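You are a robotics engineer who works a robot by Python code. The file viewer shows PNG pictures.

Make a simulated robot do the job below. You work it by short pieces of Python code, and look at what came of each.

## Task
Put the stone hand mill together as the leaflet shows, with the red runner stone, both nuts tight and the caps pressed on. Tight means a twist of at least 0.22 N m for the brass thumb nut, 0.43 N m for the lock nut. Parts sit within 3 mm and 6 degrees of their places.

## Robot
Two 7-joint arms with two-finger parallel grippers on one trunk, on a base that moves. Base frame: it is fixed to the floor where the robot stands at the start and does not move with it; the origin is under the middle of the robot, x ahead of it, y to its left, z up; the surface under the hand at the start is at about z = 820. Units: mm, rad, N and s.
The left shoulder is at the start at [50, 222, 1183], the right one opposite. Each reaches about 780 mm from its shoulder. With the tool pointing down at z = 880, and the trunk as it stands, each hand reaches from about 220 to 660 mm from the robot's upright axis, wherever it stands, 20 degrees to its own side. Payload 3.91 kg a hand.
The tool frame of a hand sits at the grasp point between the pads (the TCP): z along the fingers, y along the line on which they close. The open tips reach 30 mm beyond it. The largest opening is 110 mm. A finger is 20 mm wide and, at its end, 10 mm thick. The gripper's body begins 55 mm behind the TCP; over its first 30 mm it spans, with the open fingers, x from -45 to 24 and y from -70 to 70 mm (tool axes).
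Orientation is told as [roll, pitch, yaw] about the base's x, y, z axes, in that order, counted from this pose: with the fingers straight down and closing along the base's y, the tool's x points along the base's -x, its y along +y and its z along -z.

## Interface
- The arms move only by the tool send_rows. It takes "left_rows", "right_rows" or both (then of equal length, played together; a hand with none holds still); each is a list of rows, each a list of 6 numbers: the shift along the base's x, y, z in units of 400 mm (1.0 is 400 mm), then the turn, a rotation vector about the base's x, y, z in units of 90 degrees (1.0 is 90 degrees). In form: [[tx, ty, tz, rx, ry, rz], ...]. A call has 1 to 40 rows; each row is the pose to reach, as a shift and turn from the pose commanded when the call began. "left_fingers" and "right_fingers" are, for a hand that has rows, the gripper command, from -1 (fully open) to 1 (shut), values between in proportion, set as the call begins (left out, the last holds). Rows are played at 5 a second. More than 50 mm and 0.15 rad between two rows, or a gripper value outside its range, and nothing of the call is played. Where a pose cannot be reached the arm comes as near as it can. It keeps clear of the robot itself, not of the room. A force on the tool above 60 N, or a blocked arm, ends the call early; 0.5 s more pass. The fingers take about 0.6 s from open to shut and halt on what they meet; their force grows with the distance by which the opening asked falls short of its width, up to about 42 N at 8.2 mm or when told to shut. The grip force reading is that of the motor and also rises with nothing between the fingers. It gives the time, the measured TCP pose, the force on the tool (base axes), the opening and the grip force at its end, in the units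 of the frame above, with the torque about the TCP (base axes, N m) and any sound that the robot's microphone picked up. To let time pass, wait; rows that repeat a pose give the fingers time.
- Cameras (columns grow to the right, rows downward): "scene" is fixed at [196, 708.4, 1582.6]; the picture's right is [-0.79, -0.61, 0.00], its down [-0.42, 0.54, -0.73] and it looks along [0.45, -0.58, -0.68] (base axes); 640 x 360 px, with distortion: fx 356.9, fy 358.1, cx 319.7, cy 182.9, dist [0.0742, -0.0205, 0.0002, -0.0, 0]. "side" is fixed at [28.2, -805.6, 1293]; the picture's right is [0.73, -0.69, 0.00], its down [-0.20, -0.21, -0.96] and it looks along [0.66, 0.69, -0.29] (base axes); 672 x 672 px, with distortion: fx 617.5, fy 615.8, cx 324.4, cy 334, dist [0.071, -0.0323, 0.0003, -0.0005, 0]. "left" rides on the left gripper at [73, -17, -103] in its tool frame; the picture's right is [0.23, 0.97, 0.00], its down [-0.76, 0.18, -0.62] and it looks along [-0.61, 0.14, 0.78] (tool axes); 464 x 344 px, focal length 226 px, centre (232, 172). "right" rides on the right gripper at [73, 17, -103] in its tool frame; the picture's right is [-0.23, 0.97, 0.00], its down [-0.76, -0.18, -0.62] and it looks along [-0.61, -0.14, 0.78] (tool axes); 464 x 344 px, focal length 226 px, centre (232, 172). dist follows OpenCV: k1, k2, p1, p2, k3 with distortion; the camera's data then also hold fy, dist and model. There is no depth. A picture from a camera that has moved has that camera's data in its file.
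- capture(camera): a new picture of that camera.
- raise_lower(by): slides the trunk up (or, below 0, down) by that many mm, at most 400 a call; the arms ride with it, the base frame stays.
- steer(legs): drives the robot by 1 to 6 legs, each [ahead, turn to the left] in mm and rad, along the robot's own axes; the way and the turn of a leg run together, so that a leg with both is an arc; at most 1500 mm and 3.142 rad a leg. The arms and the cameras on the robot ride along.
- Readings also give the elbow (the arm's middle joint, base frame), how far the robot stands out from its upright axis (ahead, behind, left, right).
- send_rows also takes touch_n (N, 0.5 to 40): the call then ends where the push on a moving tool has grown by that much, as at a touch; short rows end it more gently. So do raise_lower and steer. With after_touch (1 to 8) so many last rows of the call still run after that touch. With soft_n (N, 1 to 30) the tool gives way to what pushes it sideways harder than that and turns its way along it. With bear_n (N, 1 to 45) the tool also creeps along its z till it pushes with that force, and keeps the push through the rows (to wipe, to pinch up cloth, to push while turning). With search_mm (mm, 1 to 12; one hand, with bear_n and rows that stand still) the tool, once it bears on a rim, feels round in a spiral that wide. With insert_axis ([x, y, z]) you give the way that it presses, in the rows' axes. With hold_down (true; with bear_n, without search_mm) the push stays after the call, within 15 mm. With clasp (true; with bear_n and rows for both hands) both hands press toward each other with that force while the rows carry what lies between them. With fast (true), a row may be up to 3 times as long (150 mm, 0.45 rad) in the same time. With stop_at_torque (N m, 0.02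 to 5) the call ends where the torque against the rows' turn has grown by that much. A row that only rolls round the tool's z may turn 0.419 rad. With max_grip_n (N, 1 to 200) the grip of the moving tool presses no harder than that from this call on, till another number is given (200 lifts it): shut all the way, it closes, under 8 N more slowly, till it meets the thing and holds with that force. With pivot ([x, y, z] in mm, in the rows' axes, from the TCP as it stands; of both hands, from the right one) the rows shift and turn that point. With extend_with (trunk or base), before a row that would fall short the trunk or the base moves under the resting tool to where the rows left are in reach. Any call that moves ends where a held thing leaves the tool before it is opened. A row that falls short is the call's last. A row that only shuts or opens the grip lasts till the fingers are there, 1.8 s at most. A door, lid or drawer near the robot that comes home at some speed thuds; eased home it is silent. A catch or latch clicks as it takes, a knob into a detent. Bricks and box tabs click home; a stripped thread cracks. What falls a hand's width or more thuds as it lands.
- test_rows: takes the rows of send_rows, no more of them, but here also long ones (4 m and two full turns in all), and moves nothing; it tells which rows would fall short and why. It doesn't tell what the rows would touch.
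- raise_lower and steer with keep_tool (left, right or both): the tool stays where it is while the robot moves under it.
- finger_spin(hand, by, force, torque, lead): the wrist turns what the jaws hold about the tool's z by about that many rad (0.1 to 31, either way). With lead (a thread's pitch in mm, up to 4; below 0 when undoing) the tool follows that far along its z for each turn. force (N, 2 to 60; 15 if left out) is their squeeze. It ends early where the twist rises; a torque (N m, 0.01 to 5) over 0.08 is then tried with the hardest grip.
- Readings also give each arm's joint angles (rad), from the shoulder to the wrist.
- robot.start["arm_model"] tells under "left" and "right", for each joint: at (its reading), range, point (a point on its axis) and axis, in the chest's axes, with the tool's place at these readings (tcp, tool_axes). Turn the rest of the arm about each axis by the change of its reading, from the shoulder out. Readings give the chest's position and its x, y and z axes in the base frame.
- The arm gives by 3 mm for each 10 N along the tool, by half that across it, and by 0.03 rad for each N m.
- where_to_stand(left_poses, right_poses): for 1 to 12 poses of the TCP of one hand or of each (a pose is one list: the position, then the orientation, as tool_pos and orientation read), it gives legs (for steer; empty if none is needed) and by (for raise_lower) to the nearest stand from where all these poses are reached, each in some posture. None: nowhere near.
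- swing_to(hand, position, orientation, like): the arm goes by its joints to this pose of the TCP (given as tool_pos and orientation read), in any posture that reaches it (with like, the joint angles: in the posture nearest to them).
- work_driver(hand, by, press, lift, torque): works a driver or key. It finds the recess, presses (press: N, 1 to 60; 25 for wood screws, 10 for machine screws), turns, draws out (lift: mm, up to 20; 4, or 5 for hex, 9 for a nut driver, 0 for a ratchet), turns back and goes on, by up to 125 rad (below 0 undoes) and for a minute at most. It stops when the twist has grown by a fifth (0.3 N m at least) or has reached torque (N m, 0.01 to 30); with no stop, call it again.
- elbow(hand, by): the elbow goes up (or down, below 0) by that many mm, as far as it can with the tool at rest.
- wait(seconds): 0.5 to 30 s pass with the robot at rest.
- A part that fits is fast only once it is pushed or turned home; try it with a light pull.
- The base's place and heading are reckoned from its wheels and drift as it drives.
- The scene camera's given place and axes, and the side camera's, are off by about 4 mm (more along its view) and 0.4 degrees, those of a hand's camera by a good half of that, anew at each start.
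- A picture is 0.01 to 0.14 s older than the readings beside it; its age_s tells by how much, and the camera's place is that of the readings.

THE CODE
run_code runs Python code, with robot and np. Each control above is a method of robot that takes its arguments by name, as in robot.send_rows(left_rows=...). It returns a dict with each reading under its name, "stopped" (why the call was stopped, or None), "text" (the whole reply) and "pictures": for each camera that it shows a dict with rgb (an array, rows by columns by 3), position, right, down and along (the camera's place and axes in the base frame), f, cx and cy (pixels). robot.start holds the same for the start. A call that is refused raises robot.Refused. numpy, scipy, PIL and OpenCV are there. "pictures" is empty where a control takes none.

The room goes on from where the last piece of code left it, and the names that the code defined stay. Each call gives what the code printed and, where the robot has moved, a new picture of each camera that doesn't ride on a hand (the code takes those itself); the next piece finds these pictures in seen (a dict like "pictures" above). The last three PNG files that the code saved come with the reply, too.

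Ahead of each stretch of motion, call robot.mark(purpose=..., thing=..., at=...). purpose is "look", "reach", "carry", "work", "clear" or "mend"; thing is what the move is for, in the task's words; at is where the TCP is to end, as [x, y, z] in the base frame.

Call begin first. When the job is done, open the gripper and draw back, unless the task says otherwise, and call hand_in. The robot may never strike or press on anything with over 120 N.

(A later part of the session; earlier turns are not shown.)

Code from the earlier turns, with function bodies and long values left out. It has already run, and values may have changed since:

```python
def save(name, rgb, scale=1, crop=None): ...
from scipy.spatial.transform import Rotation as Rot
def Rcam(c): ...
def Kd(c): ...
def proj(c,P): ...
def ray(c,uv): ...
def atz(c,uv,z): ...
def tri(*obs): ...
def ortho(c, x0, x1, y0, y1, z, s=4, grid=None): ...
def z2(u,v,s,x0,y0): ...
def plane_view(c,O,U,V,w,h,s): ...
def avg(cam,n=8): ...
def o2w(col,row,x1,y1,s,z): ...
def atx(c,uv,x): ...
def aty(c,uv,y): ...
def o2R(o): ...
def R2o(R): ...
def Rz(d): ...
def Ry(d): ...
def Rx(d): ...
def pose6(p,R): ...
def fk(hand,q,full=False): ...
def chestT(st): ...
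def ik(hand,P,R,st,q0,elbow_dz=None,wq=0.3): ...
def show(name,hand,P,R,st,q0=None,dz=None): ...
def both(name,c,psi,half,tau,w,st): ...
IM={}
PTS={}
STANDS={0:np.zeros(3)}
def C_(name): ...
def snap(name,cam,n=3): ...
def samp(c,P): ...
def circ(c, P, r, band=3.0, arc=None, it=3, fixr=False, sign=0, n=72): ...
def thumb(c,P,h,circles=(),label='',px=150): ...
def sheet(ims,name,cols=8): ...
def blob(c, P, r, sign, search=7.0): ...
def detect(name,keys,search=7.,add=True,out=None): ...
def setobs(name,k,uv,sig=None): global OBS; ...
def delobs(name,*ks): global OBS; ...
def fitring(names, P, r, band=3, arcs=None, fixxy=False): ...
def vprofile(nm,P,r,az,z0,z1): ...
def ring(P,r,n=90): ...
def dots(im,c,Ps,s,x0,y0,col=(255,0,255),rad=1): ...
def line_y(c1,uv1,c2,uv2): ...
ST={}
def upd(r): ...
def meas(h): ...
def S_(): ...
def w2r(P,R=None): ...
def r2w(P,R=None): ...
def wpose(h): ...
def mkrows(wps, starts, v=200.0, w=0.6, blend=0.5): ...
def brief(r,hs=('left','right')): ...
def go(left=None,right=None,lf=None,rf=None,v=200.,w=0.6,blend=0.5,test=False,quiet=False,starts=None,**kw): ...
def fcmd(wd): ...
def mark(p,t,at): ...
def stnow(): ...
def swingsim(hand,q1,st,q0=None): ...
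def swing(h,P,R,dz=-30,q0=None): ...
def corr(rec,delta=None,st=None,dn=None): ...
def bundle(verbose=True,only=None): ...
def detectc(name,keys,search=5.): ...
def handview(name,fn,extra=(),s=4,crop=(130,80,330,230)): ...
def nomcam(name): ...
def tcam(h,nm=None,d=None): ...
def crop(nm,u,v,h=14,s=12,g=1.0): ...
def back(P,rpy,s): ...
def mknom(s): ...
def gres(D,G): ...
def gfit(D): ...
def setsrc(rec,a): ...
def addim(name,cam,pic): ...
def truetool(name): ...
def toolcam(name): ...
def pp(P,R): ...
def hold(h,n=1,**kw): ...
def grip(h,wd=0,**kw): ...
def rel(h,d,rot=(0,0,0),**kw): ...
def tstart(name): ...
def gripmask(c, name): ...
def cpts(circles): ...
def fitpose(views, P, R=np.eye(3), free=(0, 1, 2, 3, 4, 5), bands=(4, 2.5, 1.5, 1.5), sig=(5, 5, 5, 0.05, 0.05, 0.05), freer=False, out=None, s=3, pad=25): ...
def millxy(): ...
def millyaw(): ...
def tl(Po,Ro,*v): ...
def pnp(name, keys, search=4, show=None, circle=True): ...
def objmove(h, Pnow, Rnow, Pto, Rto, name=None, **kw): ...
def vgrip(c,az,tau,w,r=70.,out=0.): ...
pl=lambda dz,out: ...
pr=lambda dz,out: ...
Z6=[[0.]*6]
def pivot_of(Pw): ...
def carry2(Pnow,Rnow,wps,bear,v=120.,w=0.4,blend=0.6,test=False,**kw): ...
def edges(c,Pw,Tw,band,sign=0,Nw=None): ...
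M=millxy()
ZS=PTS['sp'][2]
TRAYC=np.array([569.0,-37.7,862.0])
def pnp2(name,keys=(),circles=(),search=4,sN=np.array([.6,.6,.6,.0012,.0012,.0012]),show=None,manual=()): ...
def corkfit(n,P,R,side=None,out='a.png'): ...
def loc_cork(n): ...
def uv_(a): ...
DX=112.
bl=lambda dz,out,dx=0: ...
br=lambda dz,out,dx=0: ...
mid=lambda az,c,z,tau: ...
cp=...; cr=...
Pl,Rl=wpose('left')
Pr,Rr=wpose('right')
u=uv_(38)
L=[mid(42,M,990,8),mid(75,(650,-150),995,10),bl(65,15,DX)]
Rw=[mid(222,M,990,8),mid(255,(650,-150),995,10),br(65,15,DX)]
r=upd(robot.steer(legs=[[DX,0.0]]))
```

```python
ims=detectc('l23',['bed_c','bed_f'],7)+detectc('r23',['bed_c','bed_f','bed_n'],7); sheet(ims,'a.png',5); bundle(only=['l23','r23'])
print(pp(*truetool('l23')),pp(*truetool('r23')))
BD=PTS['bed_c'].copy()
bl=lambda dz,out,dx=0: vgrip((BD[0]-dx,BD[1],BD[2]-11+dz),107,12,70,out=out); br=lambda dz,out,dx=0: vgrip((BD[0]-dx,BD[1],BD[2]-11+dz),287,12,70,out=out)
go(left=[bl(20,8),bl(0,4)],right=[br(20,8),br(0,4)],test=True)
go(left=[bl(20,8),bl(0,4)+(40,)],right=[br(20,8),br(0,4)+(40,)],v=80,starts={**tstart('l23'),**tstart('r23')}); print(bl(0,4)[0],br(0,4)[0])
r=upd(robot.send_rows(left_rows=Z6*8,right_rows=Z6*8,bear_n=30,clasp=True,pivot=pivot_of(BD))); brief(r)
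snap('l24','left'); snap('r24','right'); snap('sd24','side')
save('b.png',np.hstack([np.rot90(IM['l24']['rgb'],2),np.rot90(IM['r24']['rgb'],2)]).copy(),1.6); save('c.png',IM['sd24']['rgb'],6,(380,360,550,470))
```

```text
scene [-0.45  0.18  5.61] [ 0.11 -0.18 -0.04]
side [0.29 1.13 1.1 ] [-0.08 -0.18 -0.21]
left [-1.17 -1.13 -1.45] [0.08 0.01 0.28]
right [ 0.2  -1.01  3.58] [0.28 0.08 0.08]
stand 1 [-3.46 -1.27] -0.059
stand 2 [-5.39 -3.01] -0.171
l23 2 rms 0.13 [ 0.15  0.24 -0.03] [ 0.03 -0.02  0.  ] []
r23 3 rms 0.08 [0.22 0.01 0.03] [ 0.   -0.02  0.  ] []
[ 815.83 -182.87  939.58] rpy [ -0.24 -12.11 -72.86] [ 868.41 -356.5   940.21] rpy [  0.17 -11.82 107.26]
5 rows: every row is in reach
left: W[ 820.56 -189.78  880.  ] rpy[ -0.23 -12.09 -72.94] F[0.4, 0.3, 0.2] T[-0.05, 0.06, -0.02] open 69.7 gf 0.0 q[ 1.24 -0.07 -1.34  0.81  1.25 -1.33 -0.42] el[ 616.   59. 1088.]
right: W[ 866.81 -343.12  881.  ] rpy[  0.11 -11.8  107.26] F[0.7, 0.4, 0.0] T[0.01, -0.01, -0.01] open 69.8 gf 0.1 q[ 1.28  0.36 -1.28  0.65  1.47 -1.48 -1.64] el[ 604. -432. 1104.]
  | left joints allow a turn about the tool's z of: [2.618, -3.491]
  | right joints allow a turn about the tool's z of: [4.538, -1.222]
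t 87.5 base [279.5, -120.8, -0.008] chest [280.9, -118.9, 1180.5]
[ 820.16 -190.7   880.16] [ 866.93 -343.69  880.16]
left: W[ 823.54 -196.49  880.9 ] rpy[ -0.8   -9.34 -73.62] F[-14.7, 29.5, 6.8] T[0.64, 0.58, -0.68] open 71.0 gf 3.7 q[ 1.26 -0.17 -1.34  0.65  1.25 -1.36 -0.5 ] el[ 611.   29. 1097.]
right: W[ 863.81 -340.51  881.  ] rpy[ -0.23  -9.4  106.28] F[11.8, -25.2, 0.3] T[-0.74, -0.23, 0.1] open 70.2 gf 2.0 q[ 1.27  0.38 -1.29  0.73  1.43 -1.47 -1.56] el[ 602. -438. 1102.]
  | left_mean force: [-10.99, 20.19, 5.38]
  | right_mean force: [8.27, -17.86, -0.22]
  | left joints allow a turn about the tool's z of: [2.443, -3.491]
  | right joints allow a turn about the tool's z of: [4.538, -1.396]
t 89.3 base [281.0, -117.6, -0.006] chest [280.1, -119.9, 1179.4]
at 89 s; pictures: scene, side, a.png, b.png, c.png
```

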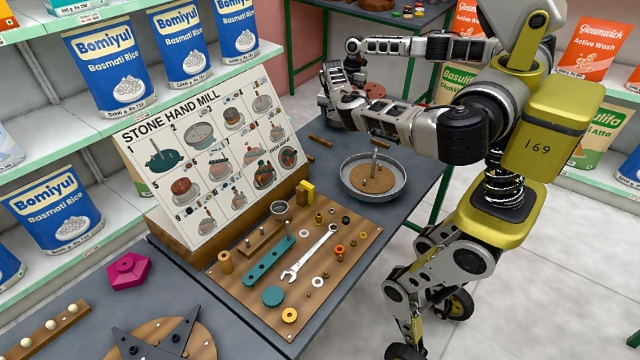

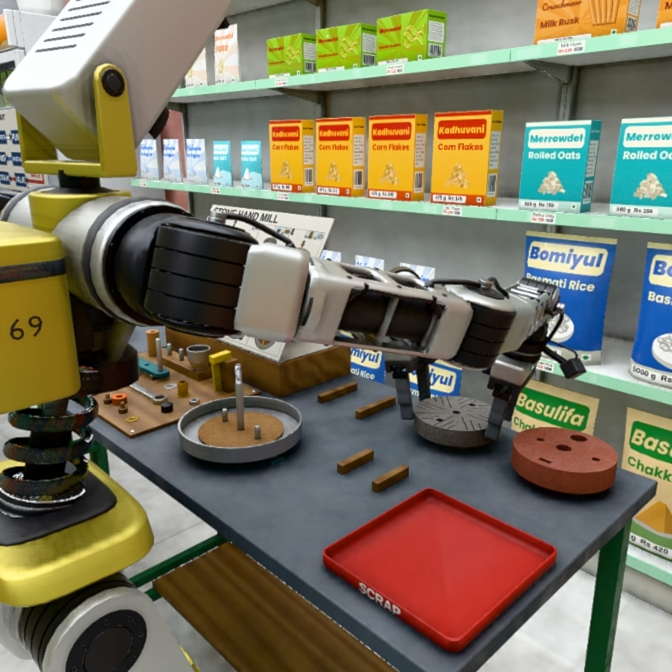

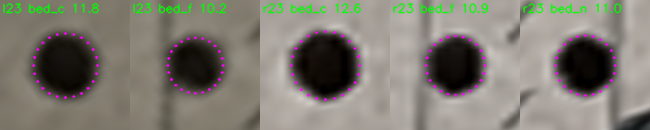

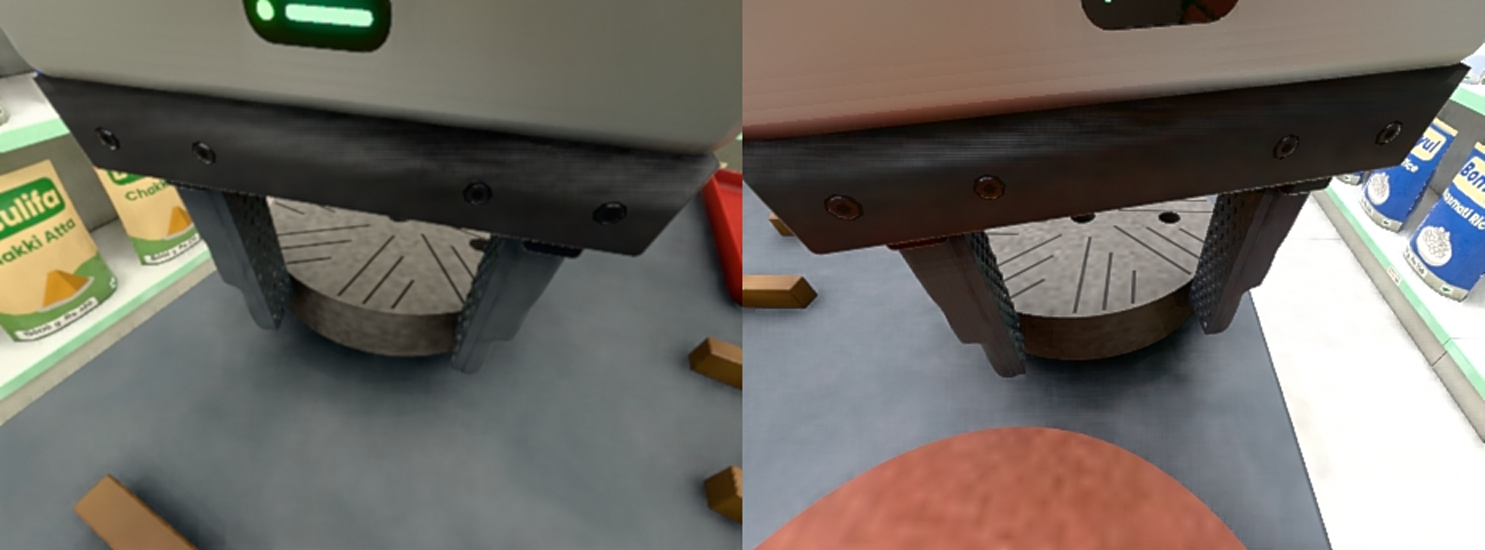

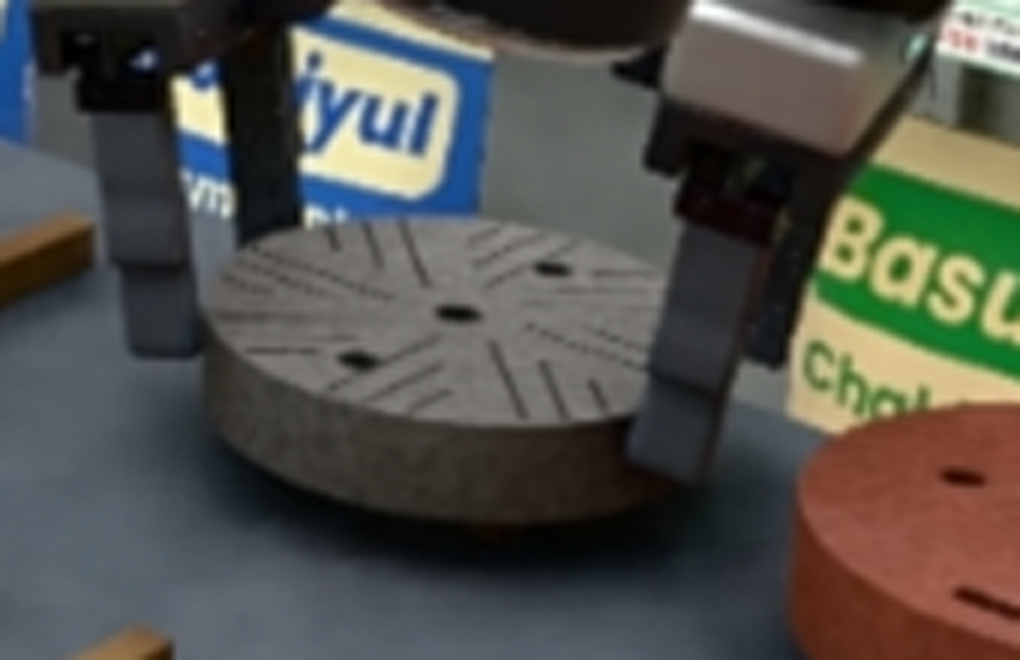

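```python
BEDH=[((0,0,0),6.5,None,1),((45,0,0),5.5,None,1),((-45,0,0),5.5,None,1)]
def bedfit(n,P,R,side=None,out='a.png',al=107,ar=287):
    v=[('l%s'%n,BEDH+[((0,0,0),70,(al-32,al+32),-1),((0,0,-28),70,(al-32,al+32),0)]),('r%s'%n,BEDH+[((0,0,0),70,(ar-32,ar+32),-1),((0,0,-28),70,(ar-32,ar+32),0)])]
    if side: v.append(('sd%s'%n,side))
    return fitpose(v,P,R,out=out,bands=(4,2.5,1.5,1.2),sig=(5,5,5,.03,.03,.05))
bp,br_=bedfit(24,BD,np.eye(3),BEDH+[((0,0,0),70,(170,245),-1)],out=None)
mark('carry','bed stone',vgrip((M[0],M[1],980),17,12,70)[0])
carry2(bp,br_,[(bp+[-2,0,25],br_)],30,v=30)
snap('l25','left'); snap('r25','right'); snap('sd25','side')
bp,br_=bedfit(25,bp+[-2,0,22],br_,BEDH+[((0,0,0),70,(170,245),-1),((0,0,-28),70,(170,245),0)],out='a.png')
for n in(24,25): print(pp(*truetool('l%d'%n)),pp(*truetool('r%d'%n)))
```

```text
fit [ 844.03 -268.08  864.26] rot [ 0.17  0.15 -1.14] n 275 med 0.14 
left: W[ 823.54 -196.59  897.9 ] rpy[ -0.34  -8.88 -73.74] F[-12.6, 27.3, -6.5] T[0.87, 0.31, -0.81] open 71.3 gf 4.3 q[ 1.29 -0.15 -1.33  0.71  1.25 -1.4  -0.46] el[ 613.   38. 1105.]
right: W[ 863.31 -341.01  903.6 ] rpy[ -0.11  -9.05 106.17] F[13.6, -27.3, -4.2] T[-0.9, -0.33, 0.02] open 70.5 gf 2.7 q[ 1.3   0.41 -1.28  0.8   1.43 -1.51 -1.51] el[ 602. -447. 1110.]
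  | left joints allow a turn about the tool's z of: [2.443, -3.491]
  | right joints allow a turn about the tool's z of: [4.538, -1.396]
t 91.5 base [280.9, -117.6, -0.006] chest [284.1, -121.0, 1180.2]
fit [ 843.29 -267.61  883.3 ] rot [-1.74 -0.47 -0.63] n 302 med 0.11 
[ 824.53 -196.46  880.58] rpy [ -0.8   -9.39 -73.62] [ 864.52 -339.72  881.02] rpy [ -0.19  -9.39 106.25]
[ 823.61 -196.53  898.03] rpy [ -0.36  -8.9  -73.79] [ 863.35 -340.81  903.62] rpy [ -0.09  -9.13 106.09]
at 92 s; pictures: scene, side
```

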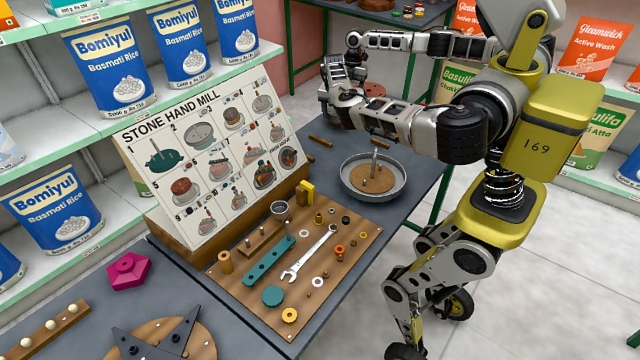

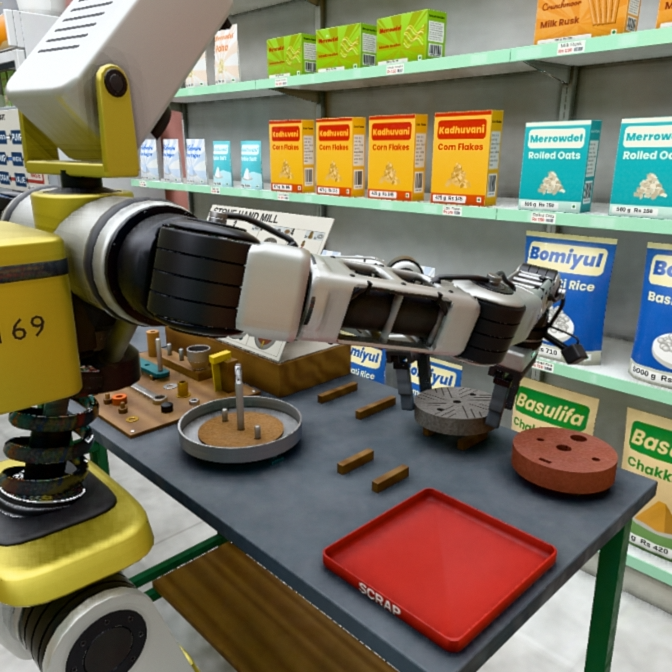

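```python
def inhand(n,P,R):
    a=truetool('l%s'%n); b=truetool('r%s'%n); return (a[1].T@(P-a[0]),a[1].T@R),(b[1].T@(P-b[0]),b[1].T@R)
def objnow(H):
    a=wpose('left'); b=wpose('right'); Pa,Pb=a[0]+a[1]@H[0][0],b[0]+b[1]@H[1][0]
    Rm=Rot.from_matrix([a[1]@H[0][1],b[1]@H[1][1]]).mean().as_matrix(); return (Pa+Pb)/2,Rm
HB=inhand(25,bp,br_); print(HB[0][0],HB[1][0])
carry2(bp,br_,[((830,-262,930),Rz(-3)),((790,-240,985),Rz(-12))],30,v=90)
r=upd(robot.steer(legs=[[-125.,0.0]])); CUR=3; STANDS[3]=STANDS[2].copy(); brief(r)
snap('l26','left'); snap('r26','right')
save('b.png',np.hstack([np.rot90(IM['l26']['rgb'],2),np.rot90(IM['r26']['rgb'],2)]).copy(),1.6)
bp,br_=objnow(HB); print(bp,np.degrees(Rot.from_matrix(br_).as_euler('xyz')))
PATH=[((630,-160,1010),Rz(-45)),((M[0],M[1],1010),Rz(-90)),((M[0],M[1],ZS+28+9),Rz(-90),40)]
carry2(bp,br_,PATH,30,test=True,v=100,w=0.34)
```

```text
[-70.59  -0.78  25.97] [-71.7   -0.96  32.11]
left: W[ 780.73 -167.67 1003.  ] rpy[ -0.52  -6.99 -84.57] F[-4.5, 31.2, -5.3] T[0.99, 0.12, -0.47] open 71.2 gf 4.5 q[ 1.4   0.05 -1.24  1.16  1.34 -1.68 -0.41] el[ 625.   98. 1134.]
right: W[ 794.19 -315.51  998.4 ] rpy[  0.34 -10.89  95.11] F[3.9, -31.4, -6.3] T[-0.99, -0.11, 0.26] open 70.7 gf 4.0 q[ 1.34  0.65 -1.17  1.4   1.5  -1.68 -0.96] el[ 573. -511. 1127.]
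  | left joints allow a turn about the tool's z of: [2.618, -3.491]
  | right joints allow a turn about the tool's z of: [3.84, -1.92]
t 94.0 base [281.0, -117.6, -0.006] chest [284.0, -121.0, 1180.2]
left: W[ 652.04 -165.18 1003.5 ] rpy[ -0.52  -6.99 -84.57] F[-5.0, 31.2, -4.7] T[0.96, 0.13, -0.52] open 71.2 gf 4.1 q[ 1.4   0.05 -1.24  1.16  1.34 -1.68 -0.41] el[ 504.   99. 1133.]
right: W[ 665.79 -313.62 1000.6 ] rpy[  0.34 -10.89  95.11] F[4.3, -30.8, -5.5] T[-0.93, -0.15, 0.27] open 70.7 gf 3.4 q[ 1.34  0.65 -1.17  1.4   1.5  -1.68 -0.96] el[ 444. -511. 1130.]
t 95.5 base [153.5, -119.9, -0.015] chest [154.7, -119.7, 1180.7]
[ 658.85 -237.78  984.46] [ -0.06   0.33 -11.48]
25 every row is in reach
at 96 s; pictures: scene, side, b.png
```

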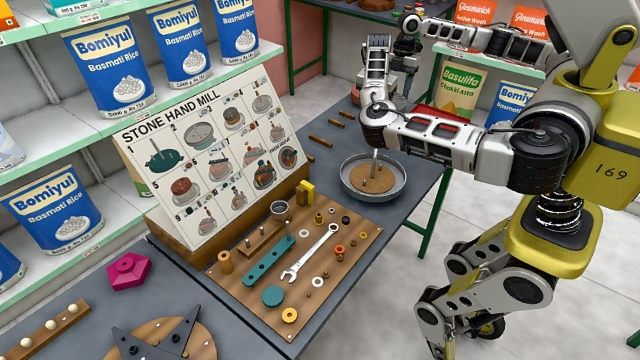

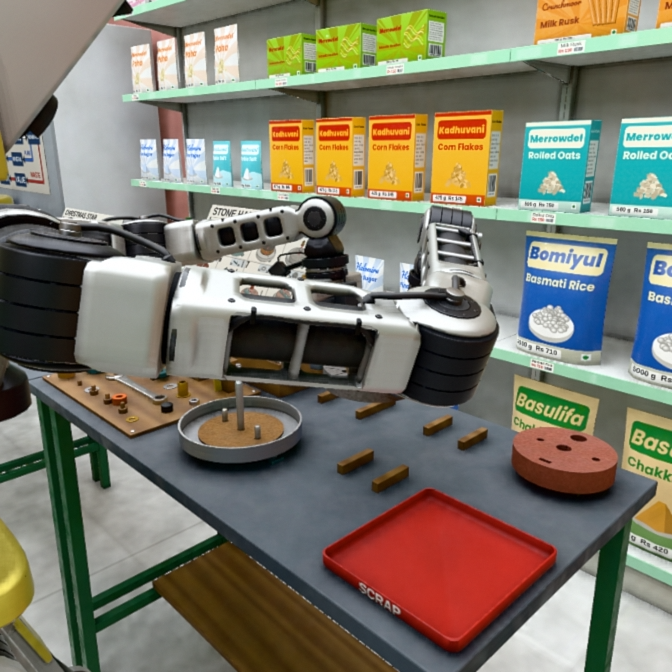

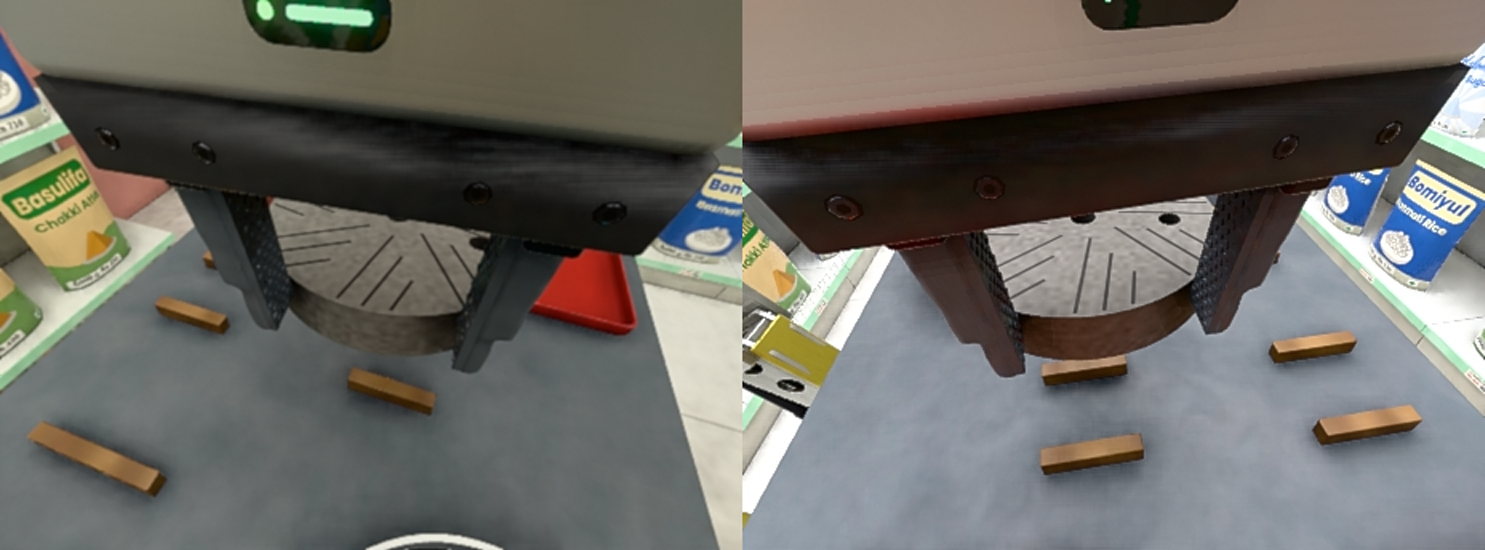

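```python
def pivot_of(Pw):
    F=np.array(ST['right_ft_force'],float); F[2]=0
    return [float(v) for v in w2r(Pw)-(meas('right')[0]-0.47*F)]
carry2(bp,br_,PATH,30,v=90,w=0.3)
snap('l27','left'); snap('r27','right'); snap('sd27','side')
print(objnow(HB)[0])
save('b.png',np.hstack([np.rot90(IM['l27']['rgb'],2),np.rot90(IM['r27']['rgb'],2)]).copy(),1.6)
```

```text
left: W[ 635.7   -10.13 1019.5 ] rpy[   0.46   -7.51 -161.23] F[29.0, 7.0, -3.2] T[0.31, -0.83, 0.17] open 71.5 gf 6.6 q[ 1.38  0.44 -1.18  1.42  1.48 -1.88 -1.86] el[ 480.  212. 1135.]
right: W[ 495.36  -57.21 1010.9 ] rpy[ -0.86 -10.89  18.74] F[-29.3, -7.4, -7.7] T[-0.32, 0.92, 0.15] open 71.3 gf 6.7 q[ 1.32  0.04 -1.3   1.85  1.2  -1.86  1.35] el[ 491. -338. 1113.]
  | left joints allow a turn about the tool's z of: [1.047, -4.887]
  | right joints allow a turn about the tool's z of: [1.745, -4.363]
t 101.6 base [155.1, -120.9, -0.01] chest [154.3, -119.4, 1180.7]
[567.14 -33.61 997.95]
at 102 s; pictures: scene, side, b.png
```

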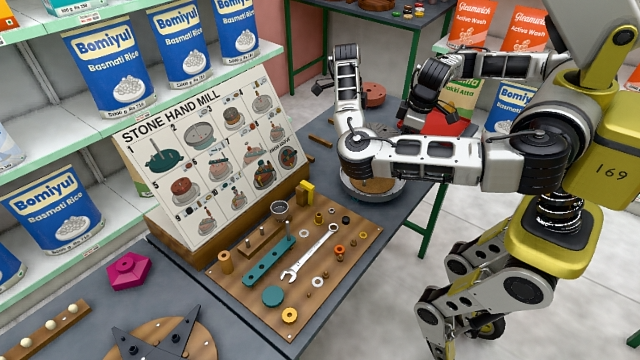

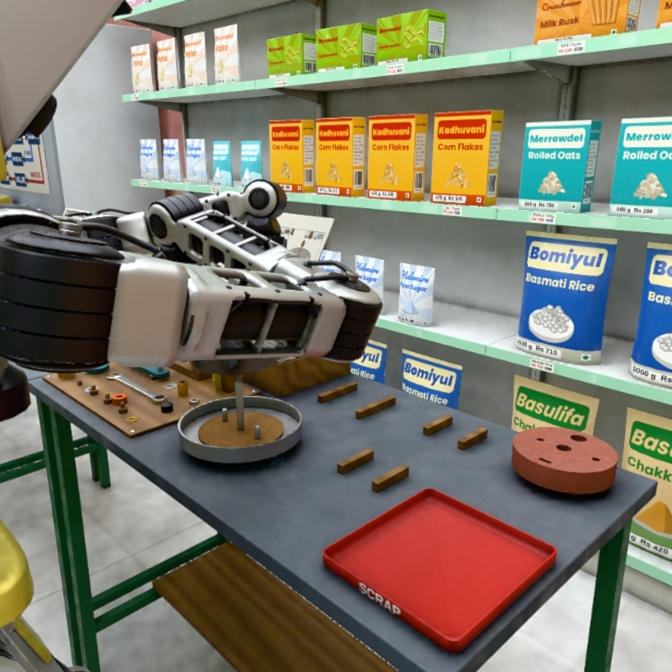

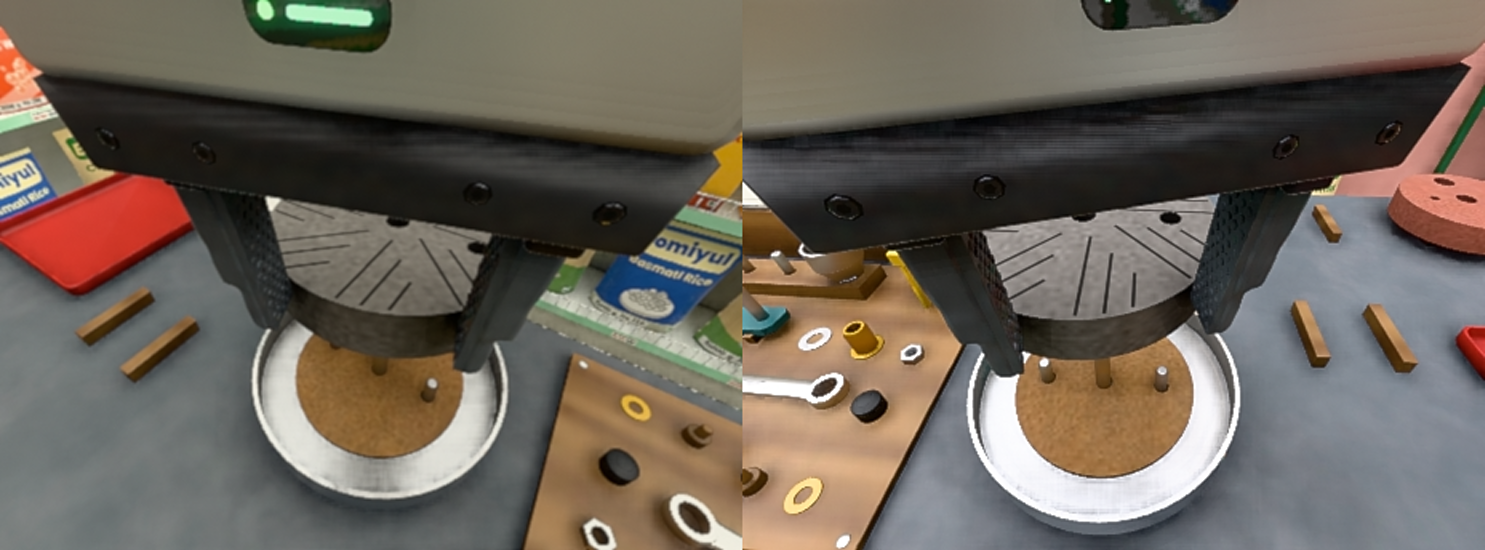

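```python
ims=detectc('l27',['s1','wC','dL','nut'],6)+detectc('r27',['s1','wC','dR','nut','bush','wA','run_c','run_f'],6); sheet(ims,'b.png',6); bundle(only=['l27','r27'])
M=millxy(); ZS=PTS['sp'][2]; print(M,ZS,millyaw())
def loc_bed(n,out='a.png'):
    pnp2('l%s'%n,['s1','wC','dL'],[(TRAYC,100.2,(-60,100),-1)]); pnp2('r%s'%n,['s1','wC','dR','nut','bush','wA'],[(TRAYC,100.2,(120,280),-1)])
    a=truetool('l%s'%n); b=truetool('r%s'%n); Pa,Pb=a[0]+a[1]@HB[0][0],b[0]+b[1]@HB[1][0]; print(Pa,Pb)
    return bedfit(n,(Pa+Pb)/2,objnow(HB)[1],out=out)
bp,br_=loc_bed(27); print(bp[:2]-M)
```

```text
scene [-0.51  0.44  5.59] [ 0.11 -0.17 -0.04]
side [0.14 1.23 1.32] [-0.07 -0.19 -0.2 ]
left [-1.18 -1.32 -1.15] [0.09 0.01 0.29]
right [ 0.21 -1.2   3.89] [0.28 0.08 0.07]
stand 2 [-5.8  -3.63] -0.058
stand 3 [-3.   -2.03] -0.274
l27 4 rms 0.12 [ 0.08  0.32 -0.01] [ 0.04 -0.01  0.03] []
r27 8 rms 0.08 [0.16 0.13 0.07] [ 0.02 -0.02 -0.03] []
[569.05 -37.09] 957.939619843555 -0.033762100151705
pnp l27 [ 0.21  0.5  -0.25] [ 0.03 -0.01  0.02] res [0.11 0.05 0.05] edge med 0.06 n 53
pnp r27 [ 0.29 -0.04 -0.07] [ 0.03  0.01 -0.04] res [0.22 0.07 0.16 0.12 0.1  0.13] edge med 0.08 n 53
[ 569.33  -32.65 1003.45] [570.89 -33.07 993.54]
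fit [568.85 -33.3  997.43] rot [  3.13   1.45 -88.97] n 156 med 0.16 
[-0.2   3.79]
at 102 s; pictures: b.png, a.png
```

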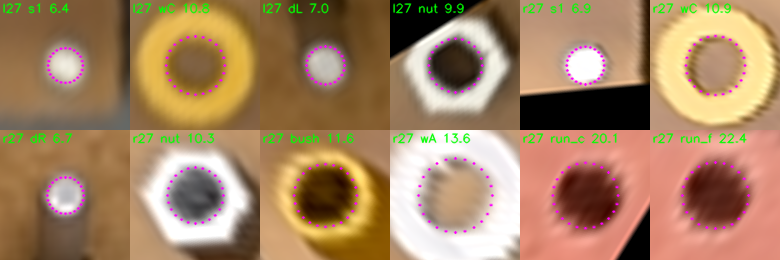

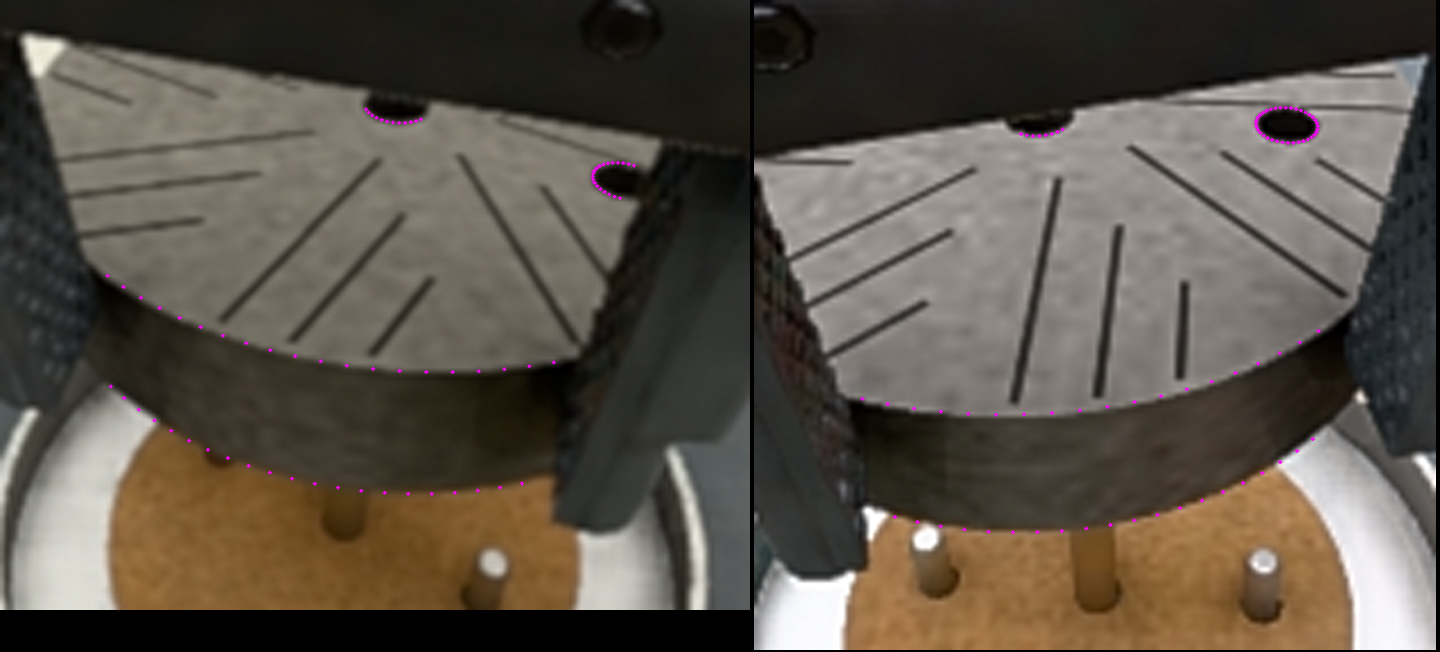

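```python
Rf=Rz(-90+millyaw())
HB=inhand(27,bp,br_)
carry2(bp,br_,[((M[0],M[1],ZS+28+4.5),Rf)],30,v=12,w=0.06)
snap('l28','left'); snap('r28','right')
bp,br_=loc_bed(28); print(bp[:2]-M,(bp+br_@[0,0,-28])[:2]-M); HB=inhand(28,bp,br_)
```

```text
left: W[ 639.92  -14.08 1008.  ] rpy[   0.74  -11.12 -162.59] F[29.1, 5.4, -5.1] T[0.34, -0.83, 0.3] open 71.5 gf 7.2 q[ 1.36  0.42 -1.18  1.35  1.5  -1.88 -1.91] el[ 483.  204. 1129.]
right: W[ 498.62  -56.71 1006.5 ] rpy[-1.15 -7.73 17.37] F[-28.2, -6.4, -6.3] T[-0.33, 0.85, 0.21] open 71.3 gf 6.5 q[ 1.32  0.04 -1.29  1.81  1.23 -1.88  1.35] el[ 492. -335. 1111.]
  | left joints allow a turn about the tool's z of: [1.047, -4.887]
  | right joints allow a turn about the tool's z of: [1.745, -4.363]
t 103.9 base [155.2, -120.9, -0.01] chest [154.3, -119.5, 1180.7]
pnp l28 [-0.06  0.13  0.01] [ 0.01 -0.    0.  ] res [0.08 0.09 0.06] edge med 0.06 n 53
pnp r28 [-0.37  0.51 -0.26] [ 0.04  0.01 -0.  ] res [0.18 0.07 0.09 0.22 0.03 0.16] edge med 0.09 n 53
[569.41 -36.64 990.51] [569.18 -36.71 989.34]
fit [569.16 -36.74 989.46] rot [  0.68   0.31 -90.13] n 160 med 0.19 
[0.12 0.35] [0.45 0.5 ]
at 104 s; pictures: scene, side, a.png
```

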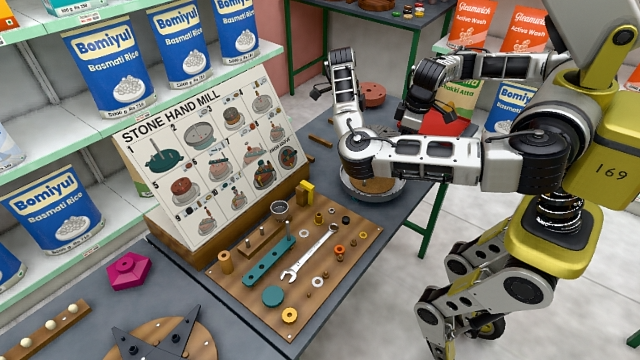

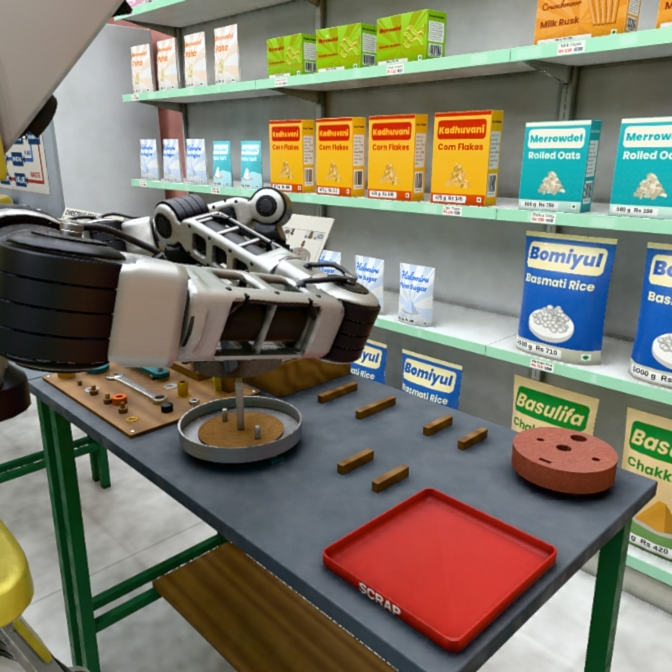

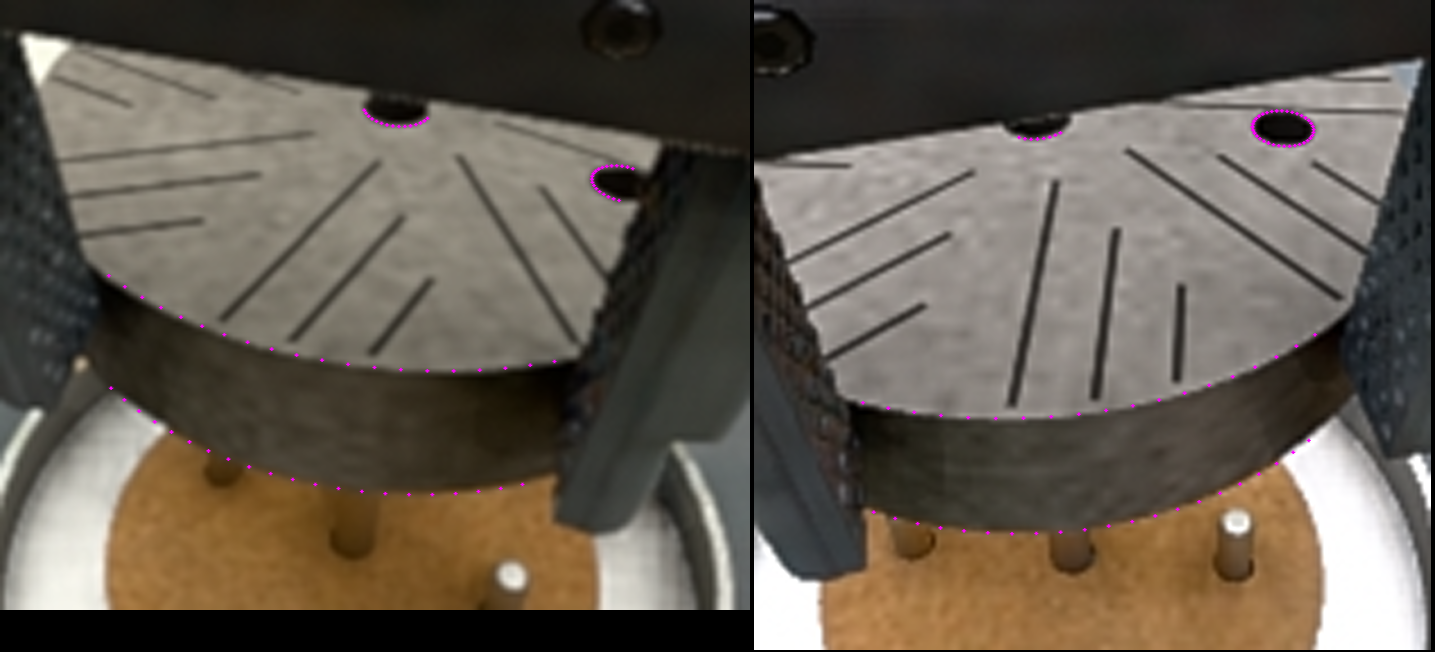

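```python
r=carry2(bp,br_,[((M[0],M[1],bp[2]-14),Rf,8),((M[0],M[1],865.3+28+4),Rf,22)],30,touch_n=6)
snap('l29','left'); snap('r29','right'); snap('sd29','side')
print(objnow(HB)[0])
save('b.png',np.hstack([np.rot90(IM['l29']['rgb'],2),np.rot90(IM['r29']['rgb'],2)]).copy(),1.6); save('c.png',IM['sd29']['rgb'],6,(150,340,330,480))
```

```text
left: W[641.23 -12.19 918.1 ] rpy[   0.74  -11.52 -162.65] F[29.5, 5.7, -4.6] T[0.28, -0.83, 0.38] open 71.5 gf 6.5 q[ 1.21  0.41 -1.23  1.31  1.39 -1.72 -1.98] el[ 471.  201. 1087.]
right: W[499.11 -57.01 916.  ] rpy[-1.32 -6.76 17.49] F[-30.5, -5.6, -6.4] T[-0.32, 0.9, 0.19] open 71.4 gf 6.9 q[ 1.17  0.07 -1.44  1.76  1.07 -1.72  1.3 ] el[ 476. -344. 1065.]
  | left joints allow a turn about the tool's z of: [0.873, -5.061]
  | right joints allow a turn about the tool's z of: [1.92, -4.363]
t 110.3 base [155.2, -120.9, -0.01] chest [154.4, -119.4, 1180.7]
[569.17 -35.51 898.23]
at 110 s; pictures: scene, side, b.png, c.png
```

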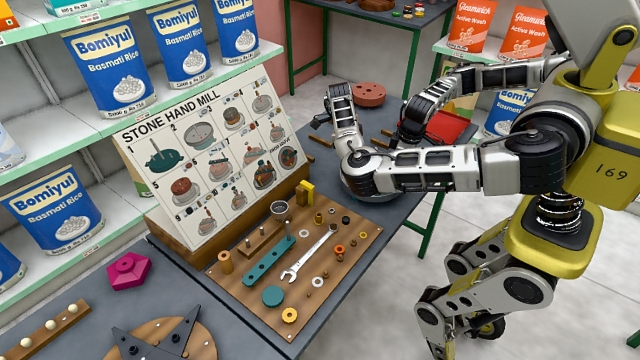

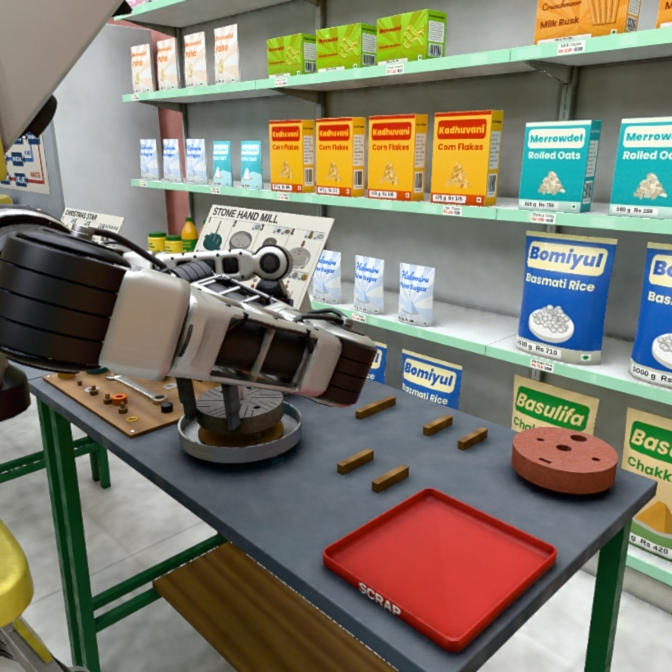

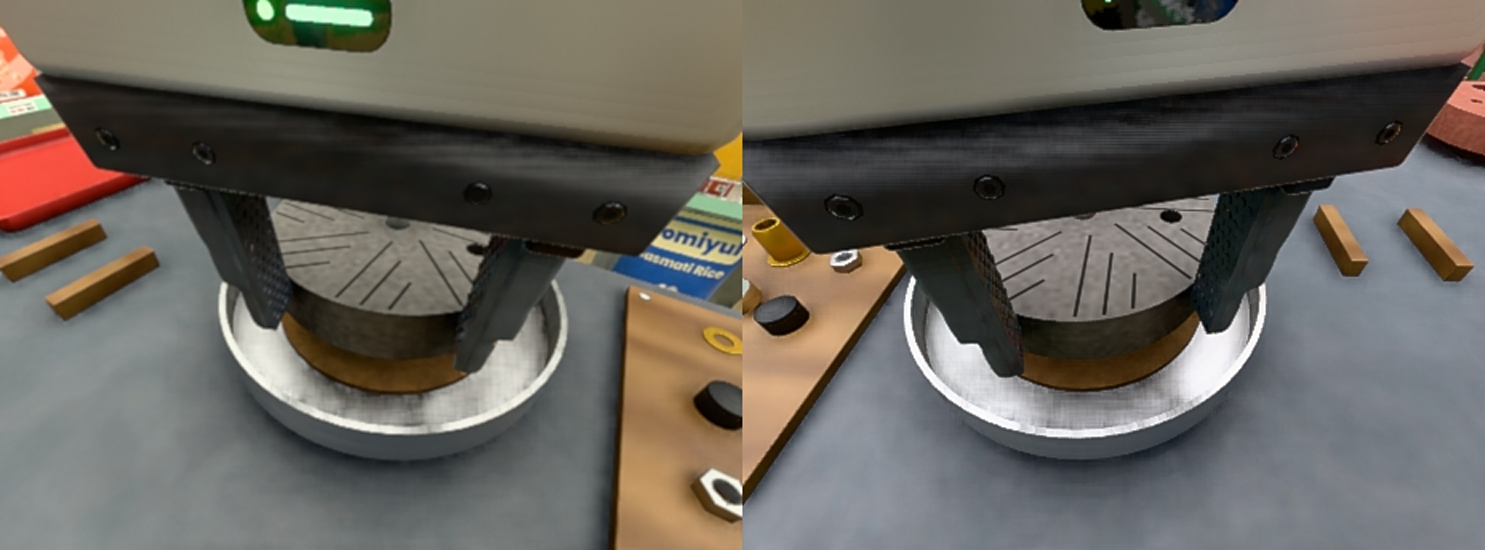

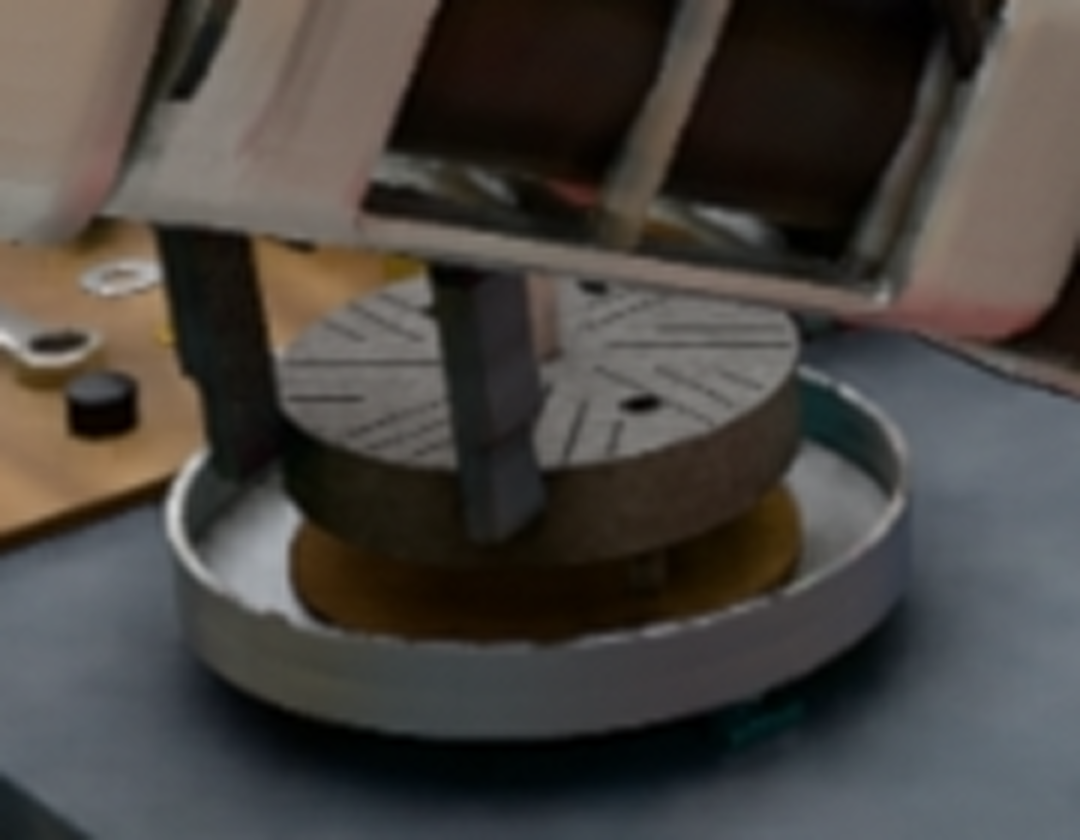

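```python
pnp2('l29',['s1','wC','nut'],[(TRAYC,100.2,(-60,100),-1)]); pnp2('r29',['nut'],[(TRAYC,100.2,(120,280),-1)])
BEDH=BEDH[1:]
bp,br_=bedfit(29,*objnow(HB),side=BEDH+[((0,0,0),70,(-30,70),-1),((0,0,-28),70,(-35,30),0)],out='a.png'); HB=inhand(29,bp,br_); print(HB[0][0],HB[1][0])
r=carry2(bp,br_,[((M[0],M[1],888),Rf,7),((M[0],M[1],876),Rf,14),((M[0],M[1],868.5),Rf,6)],30,touch_n=8)
snap('l30','left'); snap('r30','right'); snap('sd30','side')
print(objnow(HB)[0])
save('b.png',np.hstack([np.rot90(IM['l30']['rgb'],2),np.rot90(IM['r30']['rgb'],2)]).copy(),1.6); save('c.png',IM['sd30']['rgb'],6,(150,340,330,480))
```

```text
pnp l29 [ 1.04 -0.05  0.56] [-0.01 -0.03 -0.04] res [0.24 1.29 0.36] edge med 0.07 n 48
pnp r29 [-0.66 -0.72 -0.45] [-0.01  0.09 -0.04] res [0.36] edge med 0.10 n 47
fit [569.03 -37.24 897.87] rot [  1.28   0.21 -89.81] n 255 med 0.15 
[-70.26   0.09  34.02] [-70.51  -0.71  26.64]
STOPPED: stopped in row 20 (right hand): the force on the tool changed by as much as was asked; the commanded pose now lies on the row's line, as far along as the tool got
left: W[641.02 -13.49 889.  ] rpy[   0.74  -12.03 -162.94] F[1.3, 0.4, 0.4] T[-0.02, 0.06, 0.01] open 70.1 gf 0.1 q[ 1.17  0.4  -1.25  1.26  1.37 -1.68 -2.02] el[ 468.  200. 1074.]
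right: W[498.31 -57.81 891.1 ] rpy[-1.09 -5.04 17.26] F[-1.2, -1.4, -0.9] T[-0.04, 0.03, -0.09] open 69.7 gf 0.2 q[ 1.12  0.07 -1.46  1.72  1.04 -1.69  1.27] el[ 472. -347. 1049.]
  | left joints allow a turn about the tool's z of: [0.873, -5.061]
  | right joints allow a turn about the tool's z of: [1.92, -4.363]
  | stopped in row 20 (right hand): the force on the tool changed by as much as was asked; the commanded pose now lies on the row's line, as far along as the tool got
t 114.7 base [155.1, -120.9, -0.01] chest [153.9, -119.2, 1180.6]
[568.35 -36.84 870.58]
at 115 s; pictures: scene, side, b.png, c.png
```

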